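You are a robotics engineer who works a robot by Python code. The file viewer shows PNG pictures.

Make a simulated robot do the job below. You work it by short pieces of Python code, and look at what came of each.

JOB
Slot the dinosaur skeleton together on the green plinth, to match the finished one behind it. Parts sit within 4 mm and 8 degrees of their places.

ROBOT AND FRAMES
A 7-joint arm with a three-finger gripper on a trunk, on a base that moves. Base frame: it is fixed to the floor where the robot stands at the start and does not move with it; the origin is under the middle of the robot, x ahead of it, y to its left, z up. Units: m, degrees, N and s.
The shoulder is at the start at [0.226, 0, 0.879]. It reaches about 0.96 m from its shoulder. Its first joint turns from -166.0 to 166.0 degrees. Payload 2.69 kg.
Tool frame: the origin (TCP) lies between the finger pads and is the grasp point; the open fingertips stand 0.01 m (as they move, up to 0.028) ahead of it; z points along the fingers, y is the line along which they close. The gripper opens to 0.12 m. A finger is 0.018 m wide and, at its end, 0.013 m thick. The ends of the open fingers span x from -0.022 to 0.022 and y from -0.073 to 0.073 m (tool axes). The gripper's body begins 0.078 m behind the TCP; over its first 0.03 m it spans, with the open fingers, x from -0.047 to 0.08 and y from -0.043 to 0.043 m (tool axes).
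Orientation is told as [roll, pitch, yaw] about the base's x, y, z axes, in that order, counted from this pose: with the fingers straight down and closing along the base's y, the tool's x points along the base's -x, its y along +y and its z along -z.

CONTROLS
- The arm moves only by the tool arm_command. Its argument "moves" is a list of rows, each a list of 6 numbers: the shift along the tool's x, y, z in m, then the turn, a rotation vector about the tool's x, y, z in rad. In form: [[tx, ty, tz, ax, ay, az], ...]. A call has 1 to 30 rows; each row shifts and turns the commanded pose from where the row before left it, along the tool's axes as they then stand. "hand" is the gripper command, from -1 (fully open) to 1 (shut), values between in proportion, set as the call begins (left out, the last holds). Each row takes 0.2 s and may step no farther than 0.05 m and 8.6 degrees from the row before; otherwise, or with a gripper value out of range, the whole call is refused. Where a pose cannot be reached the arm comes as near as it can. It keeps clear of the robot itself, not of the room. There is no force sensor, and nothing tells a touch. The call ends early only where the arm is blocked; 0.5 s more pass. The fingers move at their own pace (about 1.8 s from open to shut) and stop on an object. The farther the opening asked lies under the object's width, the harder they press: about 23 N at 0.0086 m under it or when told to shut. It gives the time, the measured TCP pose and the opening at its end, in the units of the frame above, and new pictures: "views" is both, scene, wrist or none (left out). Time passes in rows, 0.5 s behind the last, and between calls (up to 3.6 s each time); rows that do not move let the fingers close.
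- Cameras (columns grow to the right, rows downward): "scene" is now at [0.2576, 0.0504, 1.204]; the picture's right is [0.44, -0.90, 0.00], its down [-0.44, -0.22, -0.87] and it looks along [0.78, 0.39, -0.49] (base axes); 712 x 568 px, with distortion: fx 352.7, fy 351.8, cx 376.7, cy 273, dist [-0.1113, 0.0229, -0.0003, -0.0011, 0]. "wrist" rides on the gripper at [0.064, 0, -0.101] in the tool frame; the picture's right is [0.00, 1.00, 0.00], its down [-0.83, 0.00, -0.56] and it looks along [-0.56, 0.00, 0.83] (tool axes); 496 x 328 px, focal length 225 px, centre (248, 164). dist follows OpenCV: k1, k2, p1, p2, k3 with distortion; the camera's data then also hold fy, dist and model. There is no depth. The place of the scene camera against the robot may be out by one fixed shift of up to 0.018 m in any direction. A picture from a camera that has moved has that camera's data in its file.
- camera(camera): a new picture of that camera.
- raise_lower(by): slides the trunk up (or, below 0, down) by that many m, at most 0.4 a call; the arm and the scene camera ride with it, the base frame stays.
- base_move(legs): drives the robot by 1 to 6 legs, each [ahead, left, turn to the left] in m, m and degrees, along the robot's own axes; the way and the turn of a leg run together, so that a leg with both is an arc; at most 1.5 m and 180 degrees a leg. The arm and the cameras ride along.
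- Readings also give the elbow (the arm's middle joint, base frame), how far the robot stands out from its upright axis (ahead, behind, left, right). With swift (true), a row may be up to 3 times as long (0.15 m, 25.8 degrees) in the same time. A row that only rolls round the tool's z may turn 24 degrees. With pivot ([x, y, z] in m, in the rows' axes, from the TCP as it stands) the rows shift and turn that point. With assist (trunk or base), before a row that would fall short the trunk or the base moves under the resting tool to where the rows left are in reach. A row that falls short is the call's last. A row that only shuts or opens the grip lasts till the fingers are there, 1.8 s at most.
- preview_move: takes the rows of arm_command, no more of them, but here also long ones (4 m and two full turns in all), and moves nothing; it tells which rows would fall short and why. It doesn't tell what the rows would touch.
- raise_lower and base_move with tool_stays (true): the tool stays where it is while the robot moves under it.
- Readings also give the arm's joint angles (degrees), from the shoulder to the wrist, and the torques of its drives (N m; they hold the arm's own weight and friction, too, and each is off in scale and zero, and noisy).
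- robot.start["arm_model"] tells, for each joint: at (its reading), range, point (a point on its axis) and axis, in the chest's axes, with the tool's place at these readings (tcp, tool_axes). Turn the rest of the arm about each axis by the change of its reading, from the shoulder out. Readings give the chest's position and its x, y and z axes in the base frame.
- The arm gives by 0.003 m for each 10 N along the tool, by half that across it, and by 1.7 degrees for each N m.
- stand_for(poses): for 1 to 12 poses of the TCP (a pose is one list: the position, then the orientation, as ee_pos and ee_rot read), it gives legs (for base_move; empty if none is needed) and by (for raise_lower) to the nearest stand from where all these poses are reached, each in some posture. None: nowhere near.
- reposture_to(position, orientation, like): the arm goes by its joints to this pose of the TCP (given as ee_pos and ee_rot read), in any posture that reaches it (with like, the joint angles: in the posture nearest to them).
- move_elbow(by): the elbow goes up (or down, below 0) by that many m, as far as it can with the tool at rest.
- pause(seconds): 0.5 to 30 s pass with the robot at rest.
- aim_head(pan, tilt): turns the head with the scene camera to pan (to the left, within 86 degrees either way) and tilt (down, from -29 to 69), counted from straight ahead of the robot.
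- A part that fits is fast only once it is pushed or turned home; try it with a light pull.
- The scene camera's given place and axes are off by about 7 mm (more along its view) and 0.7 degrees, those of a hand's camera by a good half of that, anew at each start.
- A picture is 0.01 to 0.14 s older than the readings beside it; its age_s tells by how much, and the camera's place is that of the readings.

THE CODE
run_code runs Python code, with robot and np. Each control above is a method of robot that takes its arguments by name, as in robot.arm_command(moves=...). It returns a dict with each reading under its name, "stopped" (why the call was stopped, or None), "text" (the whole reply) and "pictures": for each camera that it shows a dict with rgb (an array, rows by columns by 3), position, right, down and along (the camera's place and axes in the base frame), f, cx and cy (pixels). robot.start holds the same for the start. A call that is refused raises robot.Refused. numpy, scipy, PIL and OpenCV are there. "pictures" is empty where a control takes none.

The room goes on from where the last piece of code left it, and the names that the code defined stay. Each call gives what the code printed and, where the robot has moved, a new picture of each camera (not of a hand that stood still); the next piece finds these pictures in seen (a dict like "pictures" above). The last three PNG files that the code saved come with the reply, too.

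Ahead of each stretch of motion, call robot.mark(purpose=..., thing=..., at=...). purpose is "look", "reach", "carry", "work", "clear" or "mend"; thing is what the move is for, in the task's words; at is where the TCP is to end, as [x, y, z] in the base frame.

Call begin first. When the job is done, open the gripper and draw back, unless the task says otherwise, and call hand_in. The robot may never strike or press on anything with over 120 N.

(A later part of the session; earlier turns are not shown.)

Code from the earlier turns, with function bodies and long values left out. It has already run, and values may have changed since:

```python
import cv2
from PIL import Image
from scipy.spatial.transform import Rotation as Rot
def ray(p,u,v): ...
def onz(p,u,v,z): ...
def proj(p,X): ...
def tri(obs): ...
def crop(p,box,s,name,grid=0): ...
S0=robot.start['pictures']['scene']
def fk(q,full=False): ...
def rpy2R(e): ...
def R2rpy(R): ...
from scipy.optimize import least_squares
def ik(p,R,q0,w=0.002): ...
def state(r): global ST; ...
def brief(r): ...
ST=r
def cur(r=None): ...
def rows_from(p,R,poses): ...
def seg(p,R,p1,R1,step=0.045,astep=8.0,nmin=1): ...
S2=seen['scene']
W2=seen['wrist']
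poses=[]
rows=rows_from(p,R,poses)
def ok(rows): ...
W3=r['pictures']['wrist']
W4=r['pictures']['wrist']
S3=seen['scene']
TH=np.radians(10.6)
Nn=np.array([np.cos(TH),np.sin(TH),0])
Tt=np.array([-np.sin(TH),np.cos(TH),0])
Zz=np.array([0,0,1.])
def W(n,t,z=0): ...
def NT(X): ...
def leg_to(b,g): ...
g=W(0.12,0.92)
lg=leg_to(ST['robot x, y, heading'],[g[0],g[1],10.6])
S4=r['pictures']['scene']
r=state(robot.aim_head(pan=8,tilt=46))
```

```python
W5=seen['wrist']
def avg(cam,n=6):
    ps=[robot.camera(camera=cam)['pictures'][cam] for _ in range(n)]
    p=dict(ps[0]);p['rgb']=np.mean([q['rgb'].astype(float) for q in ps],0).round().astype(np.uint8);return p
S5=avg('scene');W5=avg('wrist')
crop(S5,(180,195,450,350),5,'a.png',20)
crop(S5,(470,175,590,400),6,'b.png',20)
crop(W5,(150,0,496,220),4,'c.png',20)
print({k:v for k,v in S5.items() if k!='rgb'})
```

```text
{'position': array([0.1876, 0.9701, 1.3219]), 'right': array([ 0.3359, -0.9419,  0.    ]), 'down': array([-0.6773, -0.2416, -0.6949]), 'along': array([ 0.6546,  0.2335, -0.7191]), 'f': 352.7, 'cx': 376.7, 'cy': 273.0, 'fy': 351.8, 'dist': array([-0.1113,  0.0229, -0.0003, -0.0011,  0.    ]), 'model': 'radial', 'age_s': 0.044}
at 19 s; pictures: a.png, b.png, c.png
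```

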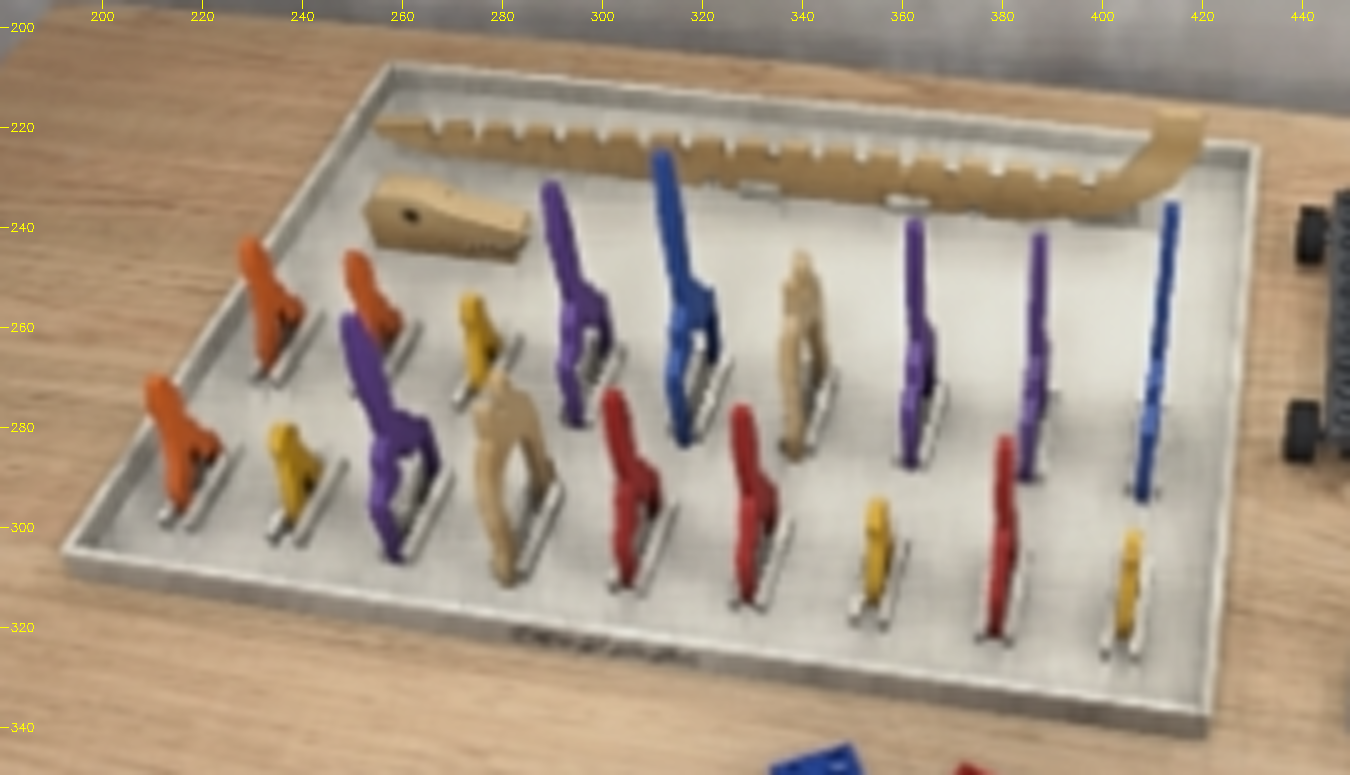

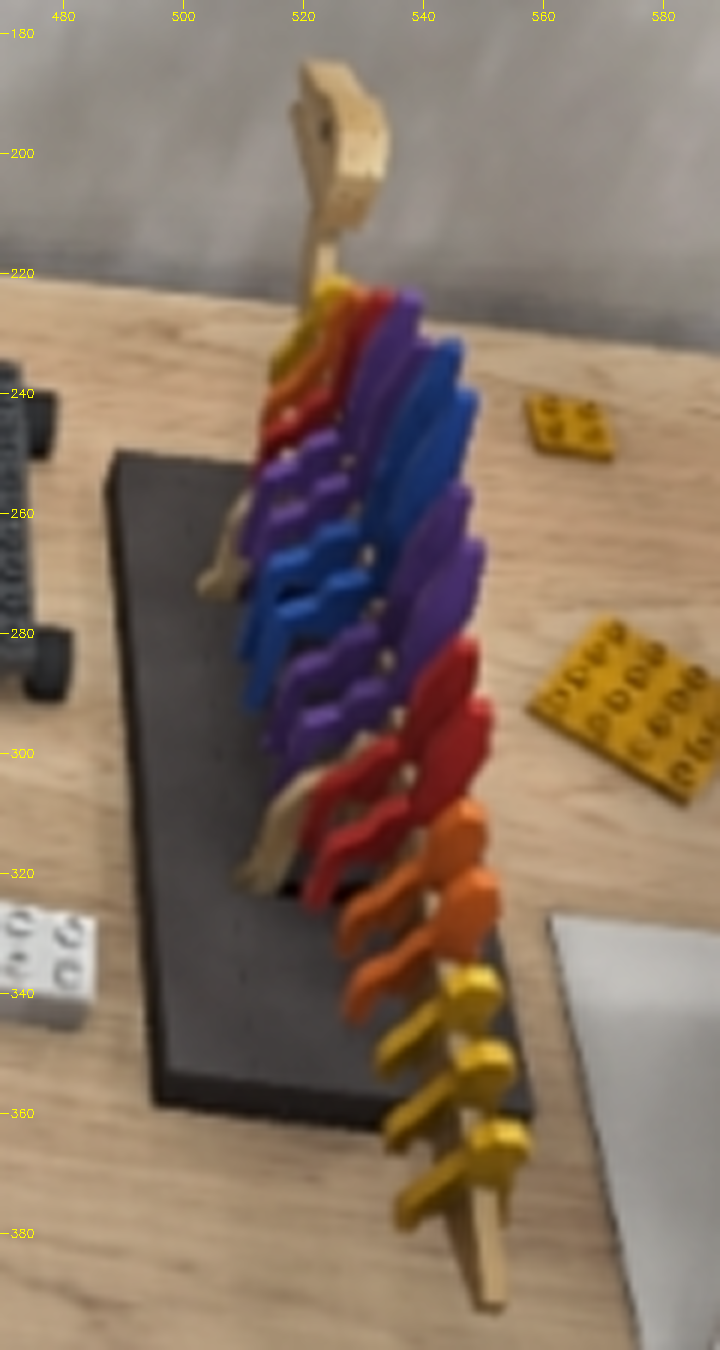

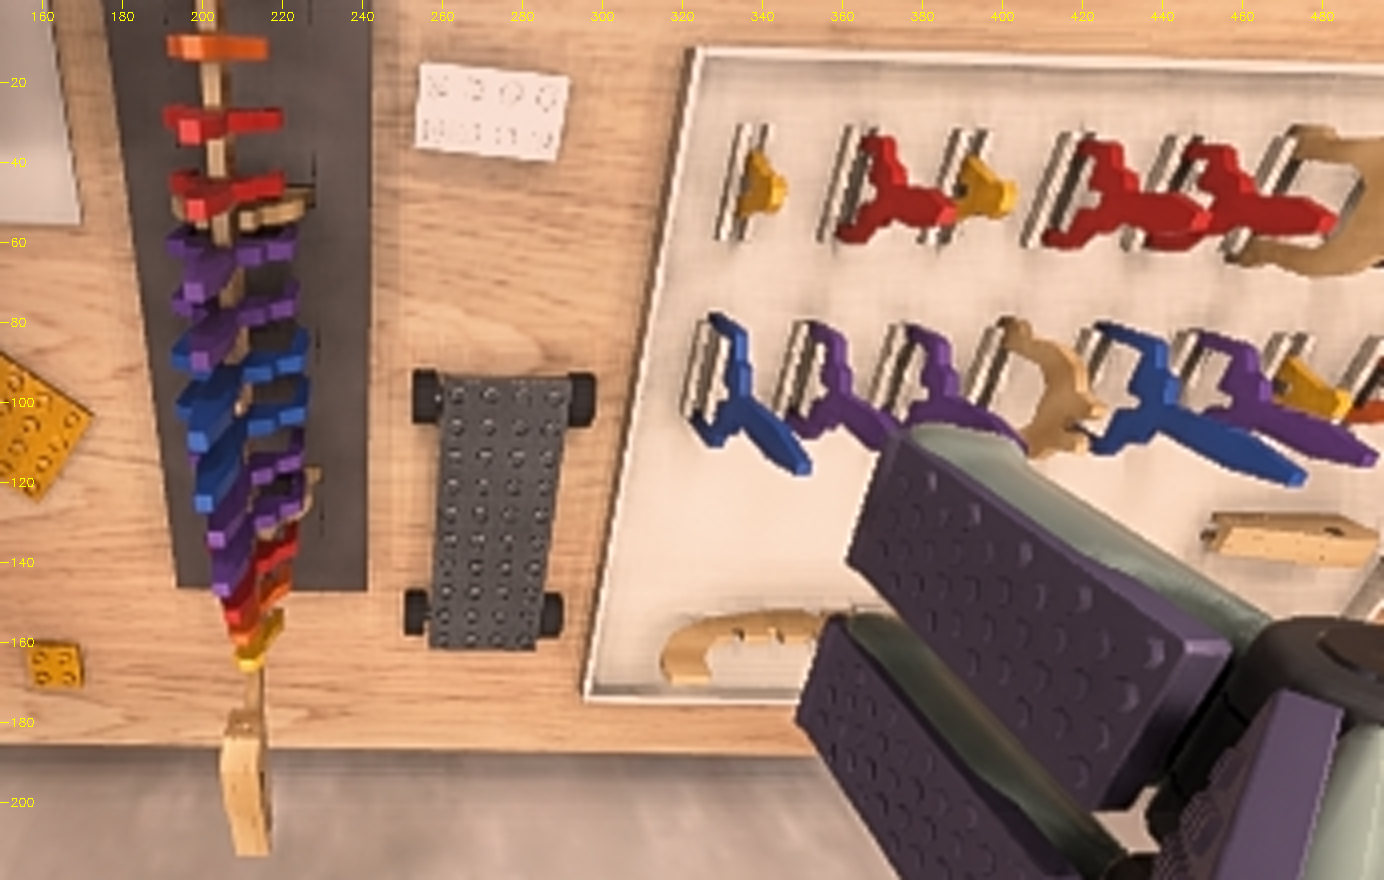

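```python
def T(name,obs):
    X,e=tri(obs);print(name,NT(X),np.round(e,4));return X
T('trayFR',[(S5,421.5,336),(W5,323,11.5)]);T('trayBR',[(S5,431,224),(W5,295.5,174)])
T('blue top',[(S5,414,236),(W5,350,116)]);T('blue2 top',[(S5,311.5,225.5),(W5,473.5,119)])
T('Y top',[(S5,406,302.5),(W5,344.5,46.5)]);T('R top',[(S5,380.5,283),(W5,386.5,53)]);T('P top',[(S5,290,232),(W5,492,114)])
T('blue foot',[(S5,408,294),(W5,327,79)])
T('leg foot',[(S5,338,286),(W5,402,79.5)])
T('leg foot2',[(S5,281.5,311),(W5,474,31.5)])
T('dark BL',[(S5,489,250),(W5,241,146.5)])
T('neck',[(S5,420.5,217.5),(W5,315.5,168)]);T('neck',[(S5,410.5,217),(W5,327,169)])
T('fin Rtop',[(S5,549.5,293),(W5,196.5,32)])
T('fin Btop',[(S5,547.5,240.5),(W5,199,108.5)])
T('fin Otop',[(S5,548,310),(W5,198.5,11.5)])
crop(S4,(400,150,712,400),4,'a.png',20)
crop(W5,(440,20,496,160),8,'b.png',10)
crop(S5,(240,205,430,270),8,'c.png',10)
```

```text
trayFR [0.7373 0.8879 0.7691] [0.0076 0.0076]
trayBR [1.0998 0.8904 0.7526] [0.0043 0.0043]
blue top [0.8796 0.9265 0.8889] [0.0046 0.0046]
blue2 top [0.8778 1.1284 0.8922] [0.0027 0.0027]
Y top [0.7868 0.9256 0.8015] [0.006 0.006]
R top [0.7895 0.9767 0.8456] [0.0045 0.0045]
P top [0.8755 1.1756 0.8723] [0.0022 0.0022]
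blue foot [0.8538 0.9249 0.7491] [0.0061 0.0061]
leg foot [0.8493 1.0781 0.754 ] [0.0041 0.0041]
leg foot2 [0.7602 1.1739 0.7592] [0.0042 0.0042]
dark BL [1.0149 0.7449 0.7586] [0.0062 0.0062]
neck [1.0369 0.918  0.8156] [0.0057 0.0057]
neck [1.0376 0.9433 0.8153] [0.0035 0.0035]
fin Rtop [0.7644 0.6909 0.899 ] [0.0078 0.0078]
fin Btop [0.8555 0.6907 0.9337] [0.0071 0.0071]
fin Otop [0.7418 0.6922 0.8827] [0.0071 0.0071]
at 19 s; pictures: a.png, b.png, c.png
```

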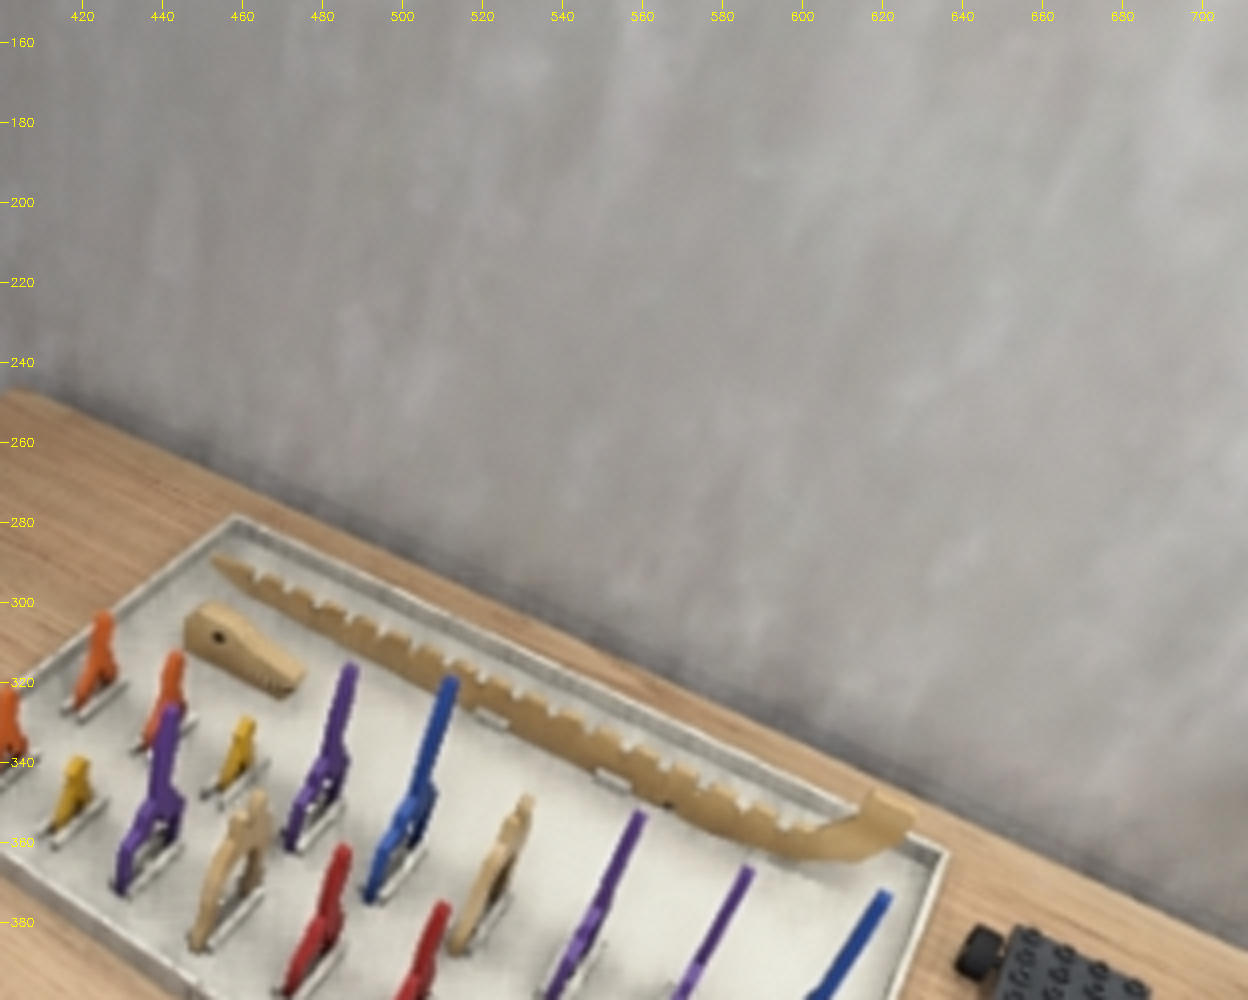

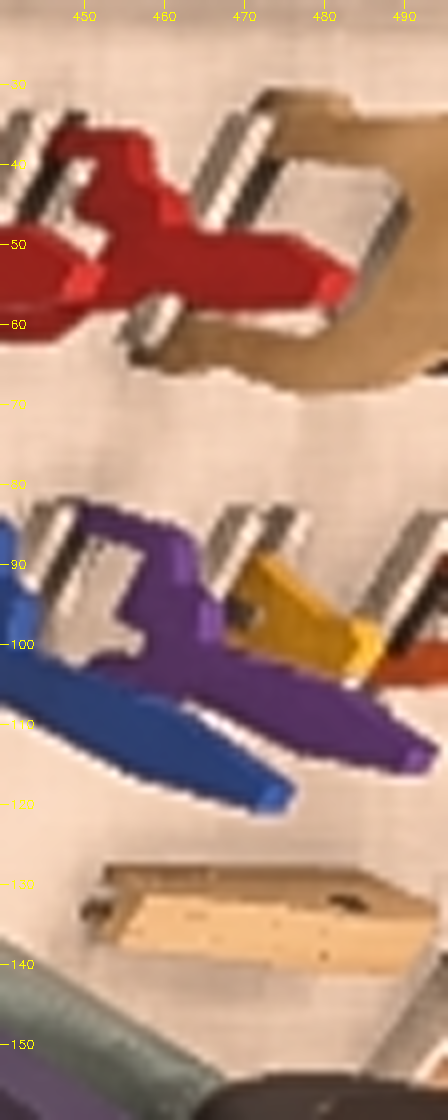

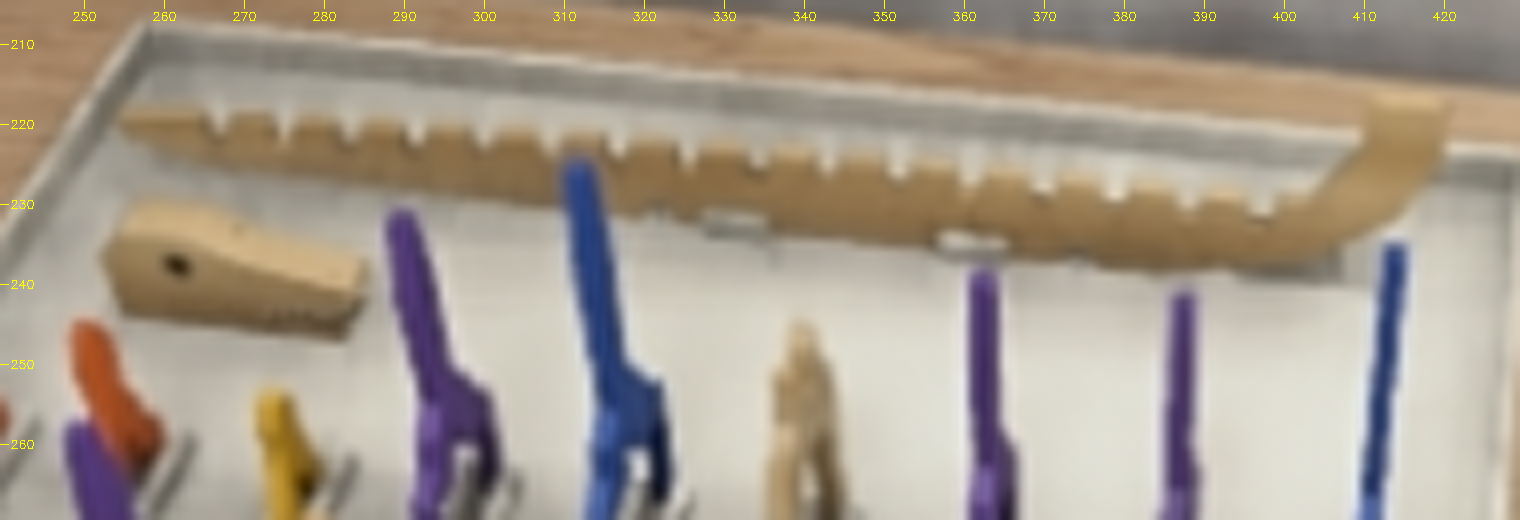

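```python
import pickle
PICS=[]
def keep(r,tag,cam='wrist'):
    p=dict(r['pictures'][cam]);p['cam']=cam;p['tag']=tag
    for k in ('ee_pos','ee_rot','grip_width','joint angles','robot x, y, heading','chest position','chest axes','head pan, tilt','joint torques','time'):
        if k in r: p[k]=r[k]
    PICS.append(p);return p
def shot(tag,cam='wrist',n=4):
    rs=[robot.camera(camera=cam) for _ in range(n)]
    r=dict(ST);r.update(rs[-1]);p=keep(r,tag,cam)
    p['rgb']=np.mean([q['pictures'][cam]['rgb'].astype(float) for q in rs],0).round().astype(np.uint8);return p
print(robot.camera(camera='wrist').keys())
A0=shot('rack0');SA0=shot('rack0','scene')
def Ryaw(y): return rpy2R([0,0,y])
def hand_for(w): return float(np.clip(1-w/0.06,-1,1))
CMD=list(cur())
def go(poses,hand=None,check=True,**kw):
    global CMD
    rows=rows_from(CMD[0],CMD[1],poses)
    if check and not ok(rows): raise RuntimeError('out of reach')
    a=dict(moves=rows,**kw)
    if hand is not None: a['hand']=hand
    r=state(robot.arm_command(**a));CMD=[poses[-1][0],poses[-1][1]]
    p,R=cur();print('t',r['time'],'NT',NT(p),'err mm',(NT(p-CMD[0])*1000).round(1),'rot',r['ee_rot'],'grip',r['grip_width'],'q',r['joint angles'],'elbow',NT(r['elbow']).round(2),r['stopped'] or '')
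    return r
def line(p1,R1=None,**kw): return seg(CMD[0],CMD[1],p1,CMD[1] if R1 is None else R1,**kw)
robot.mark(purpose="reach", thing="leg piece in the tray's front row", at=list(W(0.79,1.175,0.84)))
go(line(W(0.79,0.93,1.05),Ryaw(10.6)));A1=shot('rack1')
go(line(W(0.785,1.06,0.975)));A2=shot('rack2')
crop(A1,(0,0,496,328),2.5,'a.png',20);crop(A2,(0,0,496,328),2.5,'b.png',20)
```

```text
dict_keys(['stopped', 'text', 'taken', 'pictures'])
t 20.9 NT [0.7881 0.9285 1.0562] err mm [-1.9 -1.5  6.2] rot [-0.1, 0.1, 10.5] grip 0.1199 q [53.9, 115.7, -71.4, 98.4, -61.1, 102.9, -126.8] elbow [0.56 0.67 1.19] 
t 22.2 NT [0.7859 1.0608 0.9755] err mm [0.9 0.8 0.5] rot [-0.2, 0.1, 10.5] grip 0.1199 q [36.3, 110.9, -79.6, 101.5, -67.2, 95.6, -110.7] elbow [0.63 0.74 1.16]
at 22 s; pictures: scene, wrist, a.png, b.png
```

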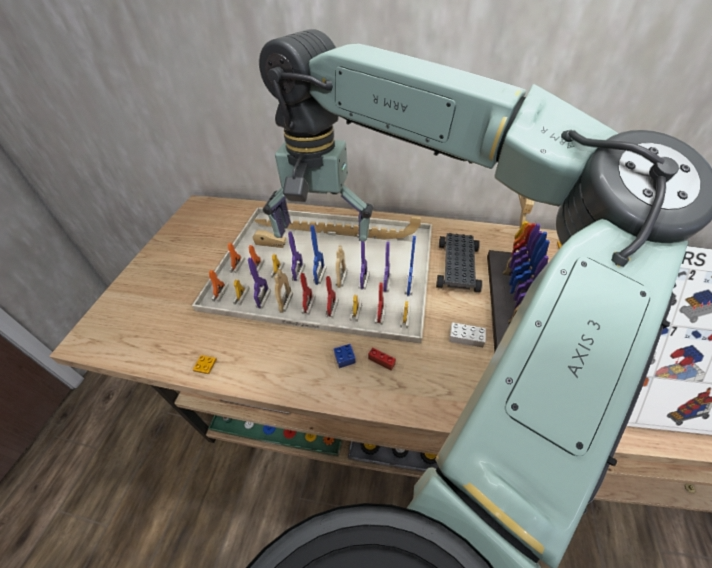

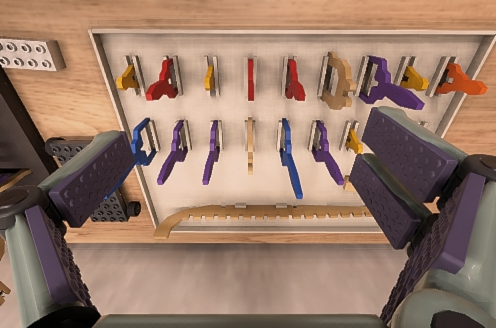

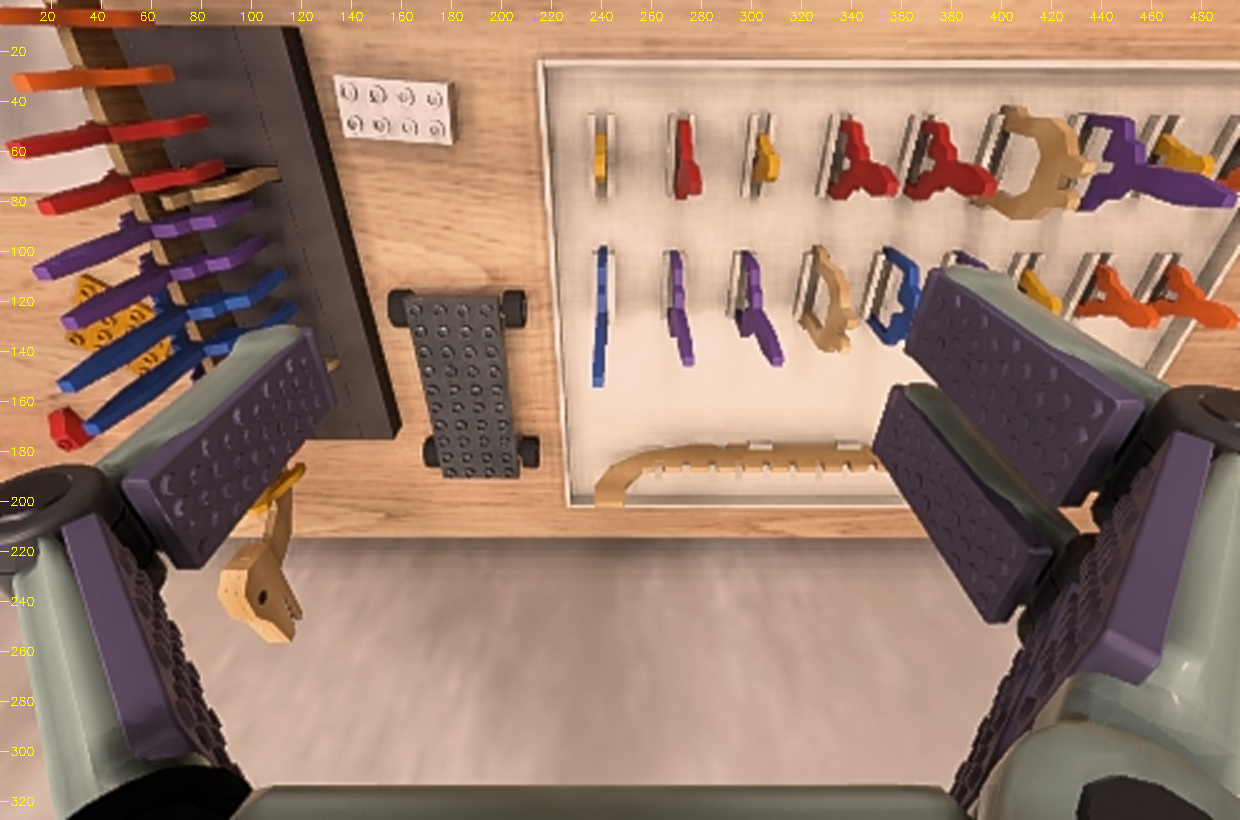

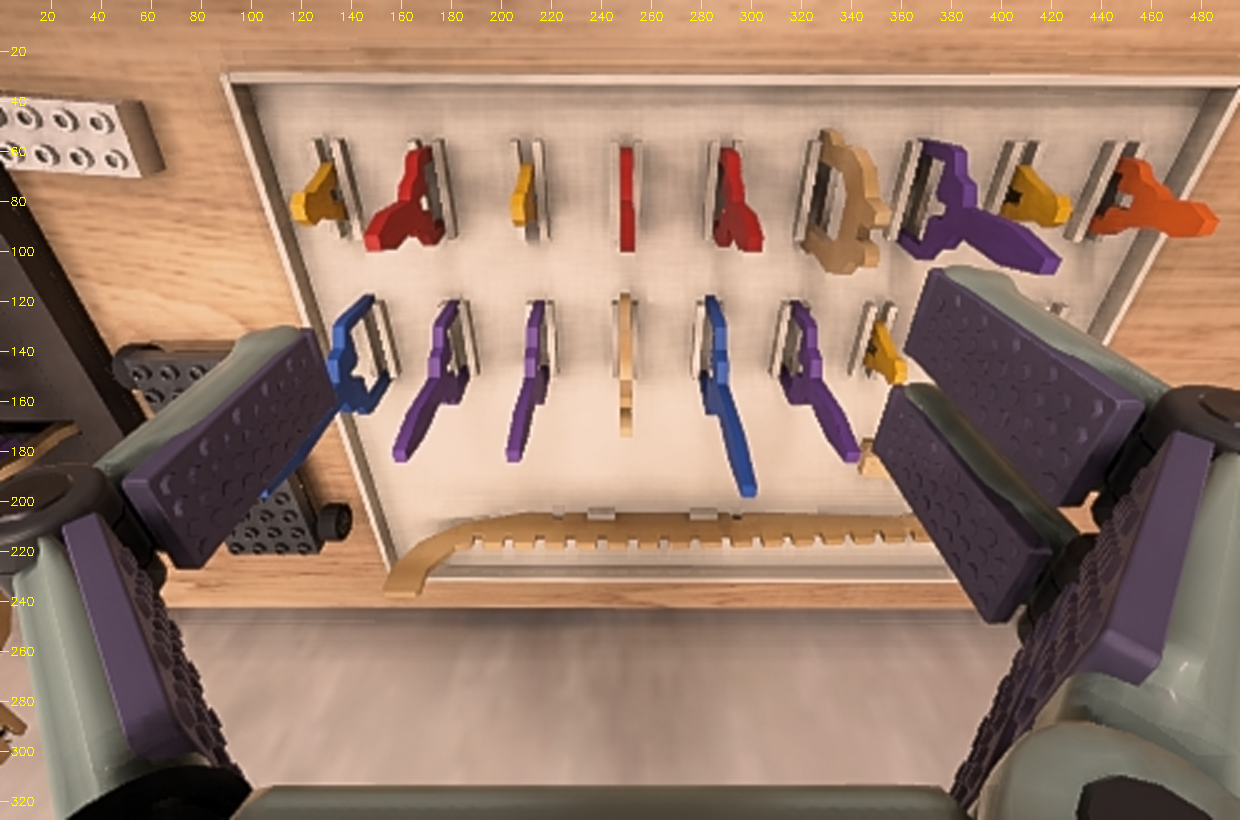

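```python
go(line(W(0.785,1.162,0.925),step=0.02),hand=hand_for(0.026));A3=shot('rack3');SA3=shot('rack3','scene')
crop(A3,(0,0,496,328),2.5,'a.png',20)
crop(SA3,(180,90,340,330),4,'b.png',20)
for p in PICS: print(p['tag'],p['cam'],NT(p['position']),p['along'])
```

```text
t 23.8 NT [0.7855 1.162  0.9238] err mm [ 0.5  0.  -1.2] rot [0.0, 0.1, 10.4] grip 0.026 q [20.9, 108.0, -87.1, 95.6, -71.7, 91.1, -103.5] elbow [0.67 0.82 1.14] 
rack0 wrist [0.7402 0.751  1.241 ] [ 0.5444  0.1139 -0.831 ]
rack0 scene [0.3628 0.919  1.3219] [ 0.6546  0.2335 -0.7191]
rack1 wrist [0.7227 0.9287 1.1557] [ 0.5458  0.1031 -0.8316]
rack2 wrist [0.7185 1.0613 1.0773] [ 0.544   0.1011 -0.833 ]
rack3 wrist [0.7225 1.1625 1.0241] [ 0.544   0.1018 -0.8329]
rack3 scene [0.3628 0.9189 1.3227] [ 0.6546  0.2334 -0.7191]
at 24 s; pictures: scene, wrist, a.png, b.png
```

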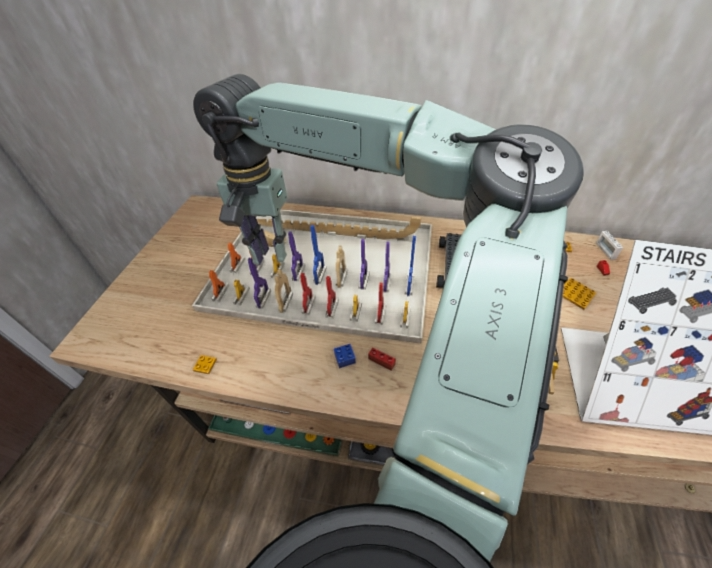

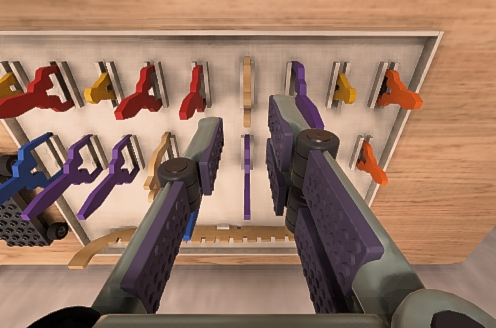

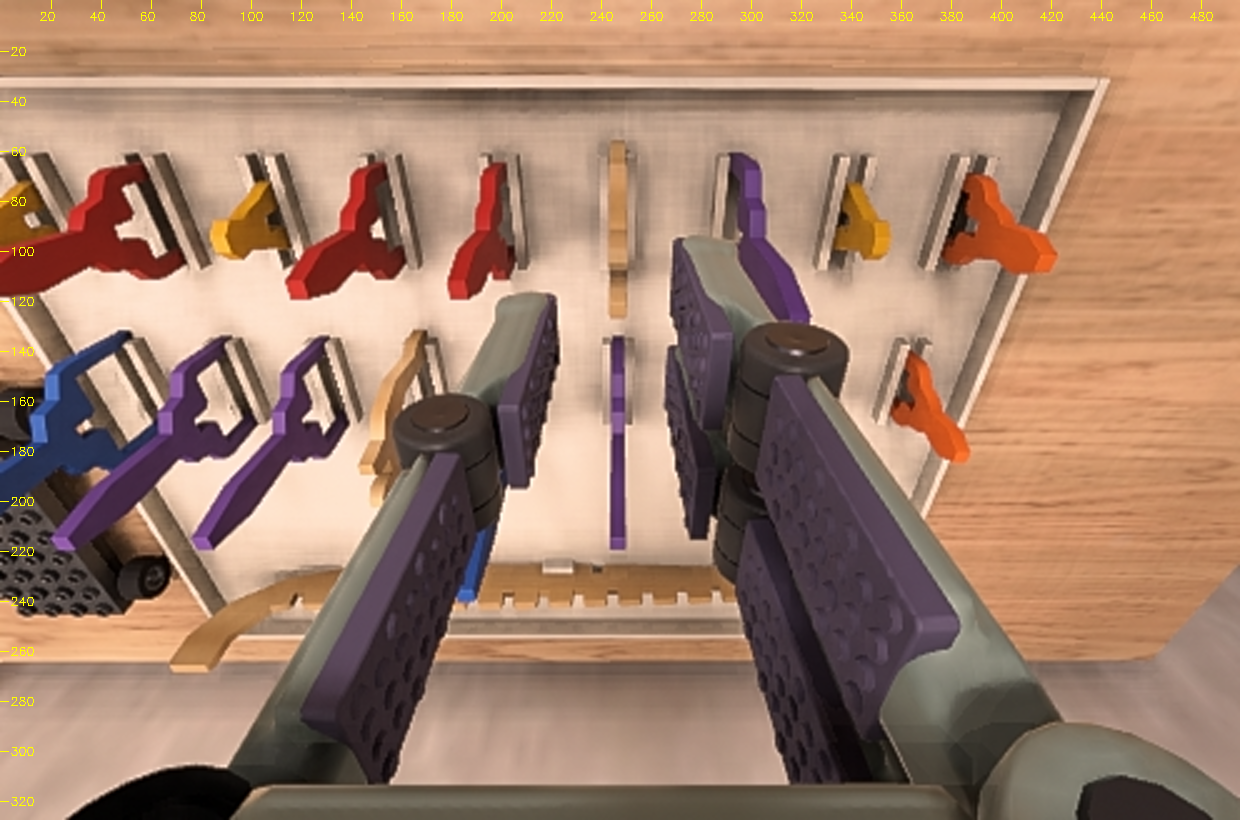

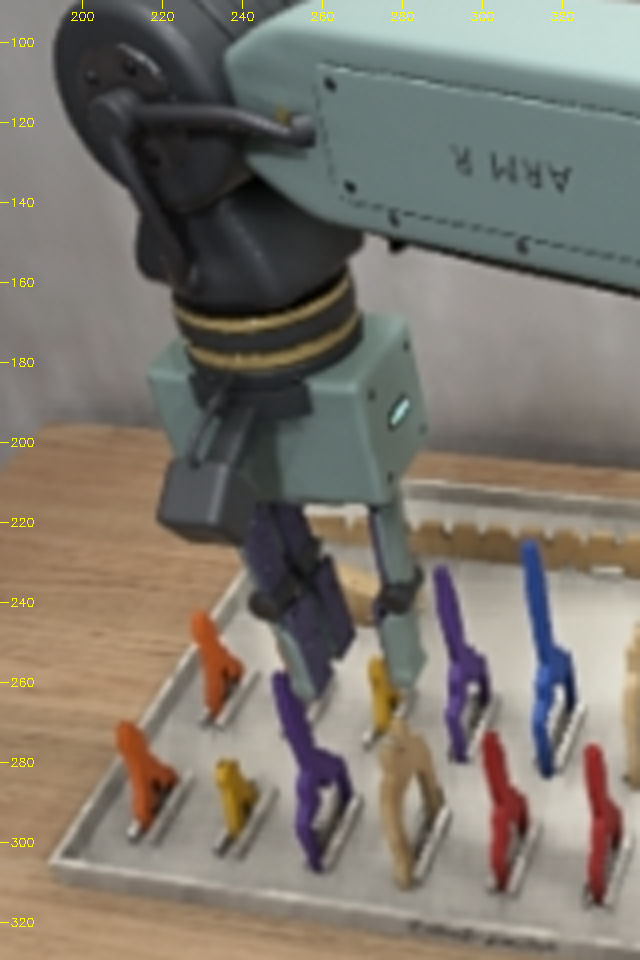

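```python
crop(A3,(0,20,250,140),6,'a.png',10);crop(A3,(230,20,480,200),6,'b.png',10);crop(A2,(60,20,300,210),6,'c.png',10)
```

```text
at 24 s; pictures: a.png, b.png, c.png
```

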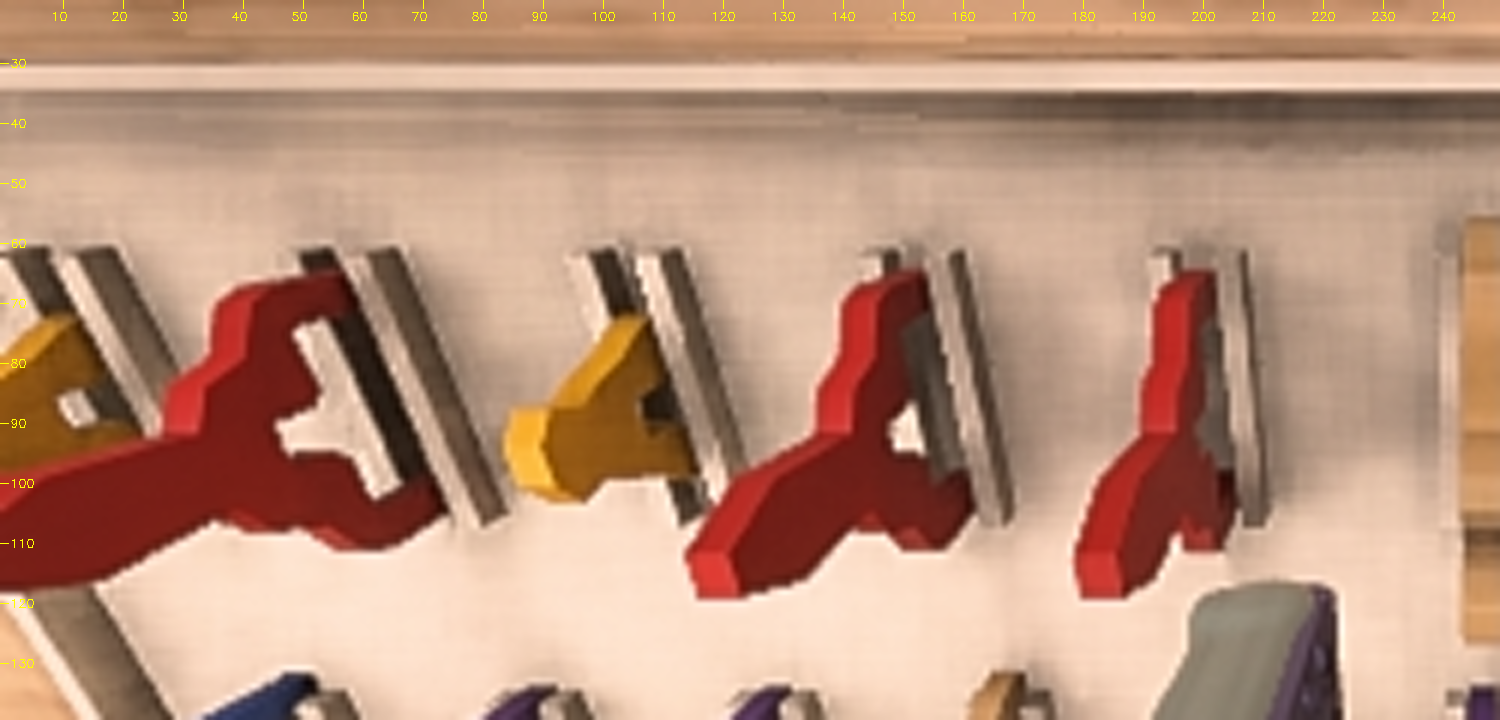

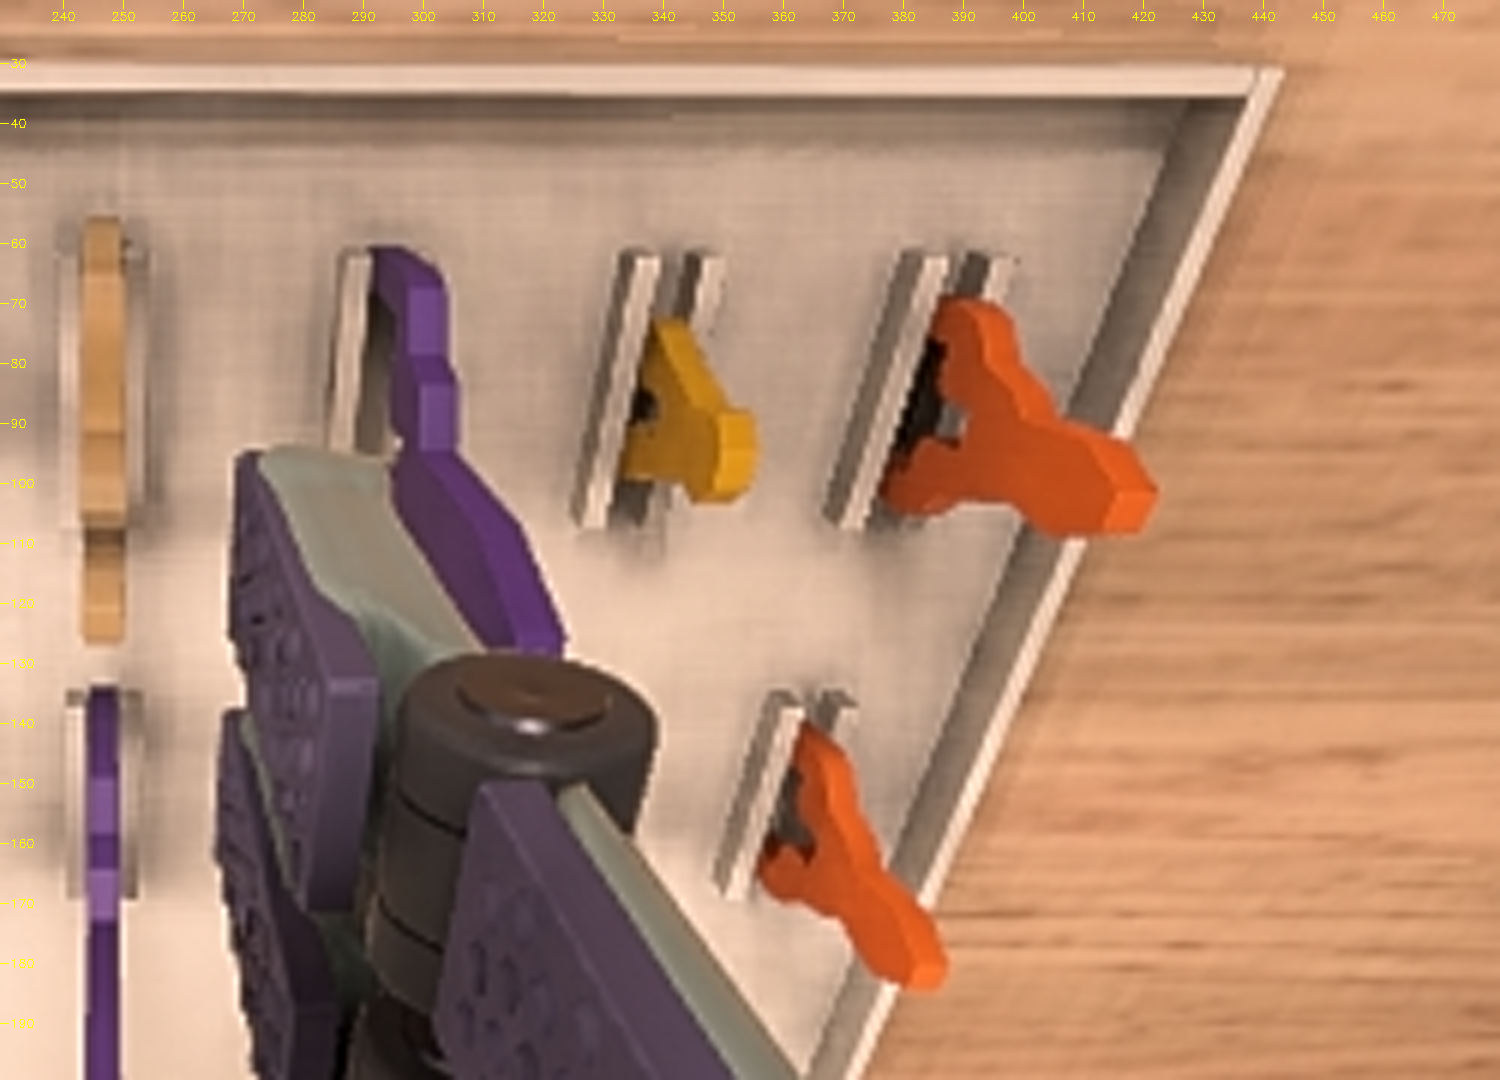

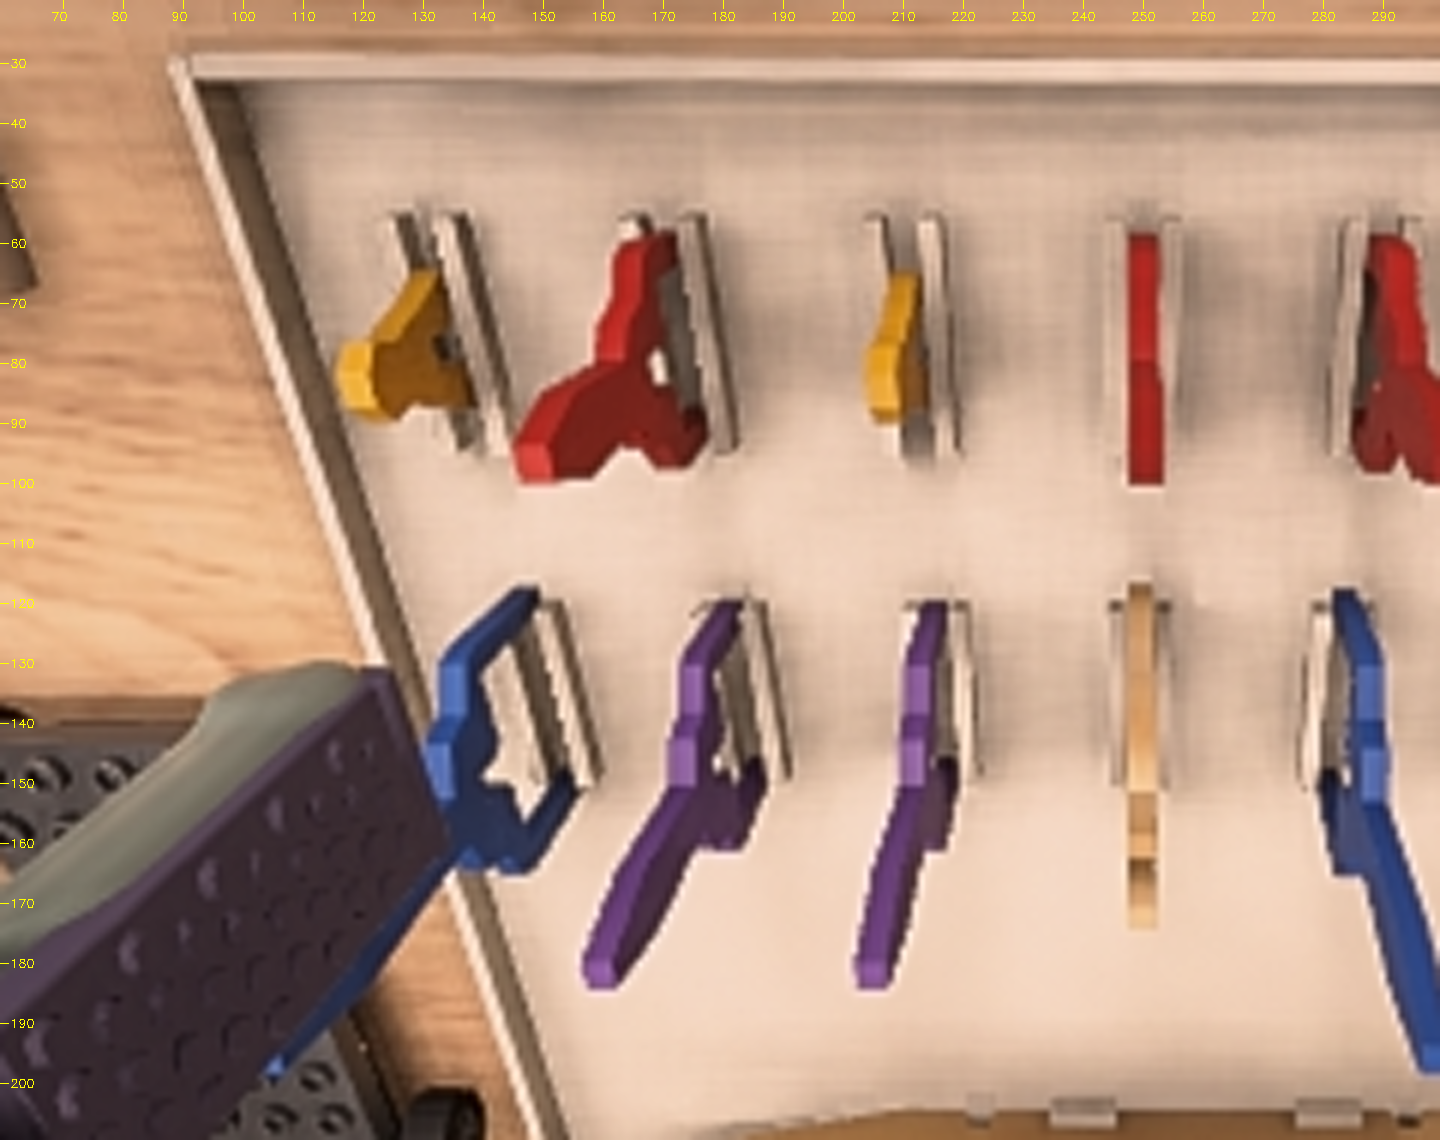

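```python
VW=[A0,A1,A2,A3]
OBS={'F3':{0:(448.5,53.8),1:(355.9,74.3),2:(250.5,97.2),3:(118.3,115.2)},
'F4':{0:(480.8,54),1:(395.5,74.3),2:(301.5,96.7),3:(182.8,115.2)},
'F2':{2:(206.5,81.5),3:(87,93.7)},'F7':{2:(424.7,81.9),3:(352.5,93.7)},'F8':{2:(482.7,89.1),3:(417.8,104.7)},
'F0':{0:(344,46),1:(239.5,65.9),2:(118.7,81.5)},'F1':{0:(386,52.8),2:(148.5,96.8)},
'B0':{0:(349.5,116.5),1:(238.7,152.3)},'B1':{1:(274.7,143.9),2:(159.5,182),3:(24.7,216.7)},'B2':{1:(310.3,143.9),2:(204.8,182),3:(80.7,216.7)},
'B4':{0:(473,119),2:(298.7,195.9),3:(186.3,237.9)},'B5':{0:(491.3,114),2:(340.3,182.3),3:(246.7,216.7)},
'tFR':{0:(322.5,11),1:(214.3,23.5),2:(87.3,28.8)},'tBR':{0:(295.3,174.5),1:(226.3,201.9)},
'n1':{0:(315.5,169.5),1:(237.5,201.5),2:(152.7,237.9),3:(67.5,267.9)},'n2':{0:(326.7,169.5),1:(248.3,201.5),2:(166.3,237.9),3:(82.7,267.9)}}
def camR(p): return np.stack([p['right'],p['down'],p['along']],1)
def adj(p,rv=(0,0,0),dt=(0,0,0),f=None,wrv=(0,0,0),wdt=(0,0,0)):
    q=dict(p);Rc=camR(p);U,_,Vt=np.linalg.svd(Rc);Rc=U@Vt
    Rn=Rot.from_rotvec(wrv).as_matrix()@Rc@Rot.from_rotvec(rv).as_matrix()
    q['position']=np.array(p['position'])+Rc@np.array(dt)+np.array(wdt);q['right'],q['down'],q['along']=Rn.T
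    if f: q['f']=f
    return q
names=list(OBS);X0=np.array([tri([(VW[i],*uv) for i,uv in OBS[n].items()])[0] for n in names])
def res(x,show=False):
    rv=x[:3];f=224.8*(1+x[3]);pv=x[4:28].reshape(4,6);X=x[28:].reshape(-1,3)
    cams=[adj(VW[i],rv,f=f,wrv=pv[i,:3],wdt=pv[i,3:]) for i in range(4)]
    r=[]
    for n,P in zip(names,X):
        e=[proj(cams[i],P)[0]-uv for i,uv in OBS[n].items()];r+=list(np.ravel(e)/0.4)
        if show: print(n,NT(P),np.round(e,1).tolist())
    return np.r_[r,rv/np.radians(.5),x[3]/0.005,pv[:,:3].ravel()/np.radians(.1),pv[:,3:].ravel()/0.0009]
s=least_squares(res,np.r_[np.zeros(28),X0.ravel()],x_scale=1e-3)
res(s.x,True);print(np.degrees(s.x[:3]),s.x[3],s.cost);print(np.degrees(s.x[4:28].reshape(4,6)[:,:3]),s.x[4:28].reshape(4,6)[:,3:]*1000)
C=np.linalg.inv(s.jac.T@s.jac);print(np.degrees(np.sqrt(np.diag(C)[:3])))
BA0=s.x.copy()
```

```text
F3 [0.7861 1.0641 0.8596] [[0.3, 0.2], [-0.1, 0.4], [-0.2, -0.4], [0.1, -0.0]]
F4 [0.7857 1.1136 0.8602] [[0.0, 0.4], [0.0, 0.2], [0.1, -0.1], [-0.1, -0.3]]
F2 [0.7824 1.0156 0.8157] [[0.0, 0.1], [-0.0, -0.1]]
F7 [0.7825 1.2599 0.8168] [[-0.0, -0.1], [0.0, 0.1]]
F8 [0.7848 1.3066 0.8395] [[0.1, 0.4], [-0.1, -0.3]]
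F0 [0.7829 0.9168 0.8147] [[-0.1, 0.2], [0.1, -0.6], [-0.0, 0.4]]
F1 [0.7859 0.9661 0.8601] [[-0.0, -0.2], [0.0, 0.1]]
B0 [0.8725 0.9163 0.9043] [[0.0, 0.1], [-0.0, -0.0]]
B1 [0.8714 0.9654 0.8835] [[0.0, -0.1], [-0.1, -0.2], [0.1, 0.2]]
B2 [0.8718 1.0146 0.8832] [[0.0, -0.0], [-0.1, -0.1], [0.1, 0.1]]
B4 [0.8726 1.1133 0.9056] [[-0.2, -0.1], [0.2, 0.1], [-0.1, -0.0]]
B5 [0.8718 1.1624 0.8839] [[-0.1, -0.2], [-0.1, -0.3], [0.1, 0.3]]
tFR [0.7337 0.8805 0.7796] [[0.2, -0.3], [-0.3, -0.2], [0.1, 0.3]]
tBR [1.0767 0.8798 0.7818] [[-0.1, -0.3], [0.1, 0.2]]
n1 [1.0212 0.9076 0.8393] [[0.5, 0.1], [-0.5, 0.2], [0.0, -0.1], [0.1, -0.1]]
n2 [1.02   0.93   0.8403] [[-0.3, 0.0], [0.4, 0.1], [-0.1, -0.1], [-0.1, 0.0]]
[-0.0446  0.1477  0.2856] -0.00039221607426994325 15.542599601607494
[[ 0.0274  0.0561 -0.0591]
 [-0.0545 -0.0143 -0.0811]
 [ 0.0504 -0.0555  0.046 ]
 [-0.0127  0.0145  0.088 ]] [[-0.0882  0.5567 -0.1334]
 [-0.2508 -0.8676  0.7638]
 [ 1.0633  0.0492 -0.8149]
 [-0.7244  0.2617  0.1844]]
[0.4476 0.241  0.2495]
at 24 s; pictures: none, as the robot has not moved
```

```python
HE=dict(rv=np.radians([0.25,0.148,0.286]),f=224.8)
pv=BA0[4:28].reshape(4,6)
CV=[adj(VW[i],BA0[:3],wrv=pv[i,:3],wdt=pv[i,3:]) for i in range(4)]
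def rect(p,O,ex,ey,xr,yr,s=8000,grid=0.01,label=''):
    xs=np.arange(xr[0],xr[1],1/s);ys=np.arange(yr[1],yr[0],-1/s)
    G=O+xs[None,:,None]*ex+ys[:,None,None]*ey
    uv=proj(p,G.reshape(-1,3)).reshape(len(ys),len(xs),2).astype(np.float32)
    im=cv2.remap(p['rgb'],uv[...,0],uv[...,1],cv2.INTER_CUBIC)
    if grid:
        ov=im.copy()
        for x in np.arange(np.ceil(xr[0]/grid),xr[1]/grid)*grid:
            X=int(round((x-xr[0])*s));cv2.line(ov,(X,0),(X,len(ys)),(0,255,255),1);cv2.putText(im,'%d'%round(x*1000),(X-10,len(ys)-4),0,0.38,(0,0,0),1)
        for y in np.arange(np.ceil(yr[0]/grid),yr[1]/grid)*grid:
            Y=int(round((yr[1]-y)*s));cv2.line(ov,(0,Y),(len(xs),Y),(0,255,255),1);cv2.putText(im,'%d'%round(y*1000),(1,Y-2),0,0.38,(0,0,0),1)
        im=cv2.addWeighted(im,.75,ov,.25,0)
    if label: cv2.putText(im,label,(40,18),0,0.6,(255,255,255),2)
    return im
def savecat(ims,name,axis=1):
    h=max(i.shape[1-axis] for i in ims)
    ims=[np.pad(i,((0,h-i.shape[0]) if axis==1 else (0,0),(0,h-i.shape[1]) if axis==0 else (0,0),(0,0))) for i in ims]
    Image.fromarray(np.concatenate(ims,axis)).save(name)
tc=lambda c:0.9165+0.0492*c
def face(v,row,c,top=0.91):
    sg=np.sign(NT(CV[v]['position'])[1]-tc(c))
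    return rect(CV[v],W([0.785,0.872][row],tc(c)+sg*0.003,0),Nn,Zz,(-0.042,0.042),(0.76,top),s=6000,label='%d %d %d'%(v,row,c))
savecat([face(1,0,5,.86),face(2,0,5,.86),face(1,1,3,.86)],'a.png')
savecat([face(0,1,4),face(3,1,1),face(3,0,1)],'b.png')
savecat([face(2,0,8,.86),face(3,0,8,.86),face(3,0,2,.86)],'c.png')
```

```text
at 24 s; pictures: a.png, b.png, c.png
```

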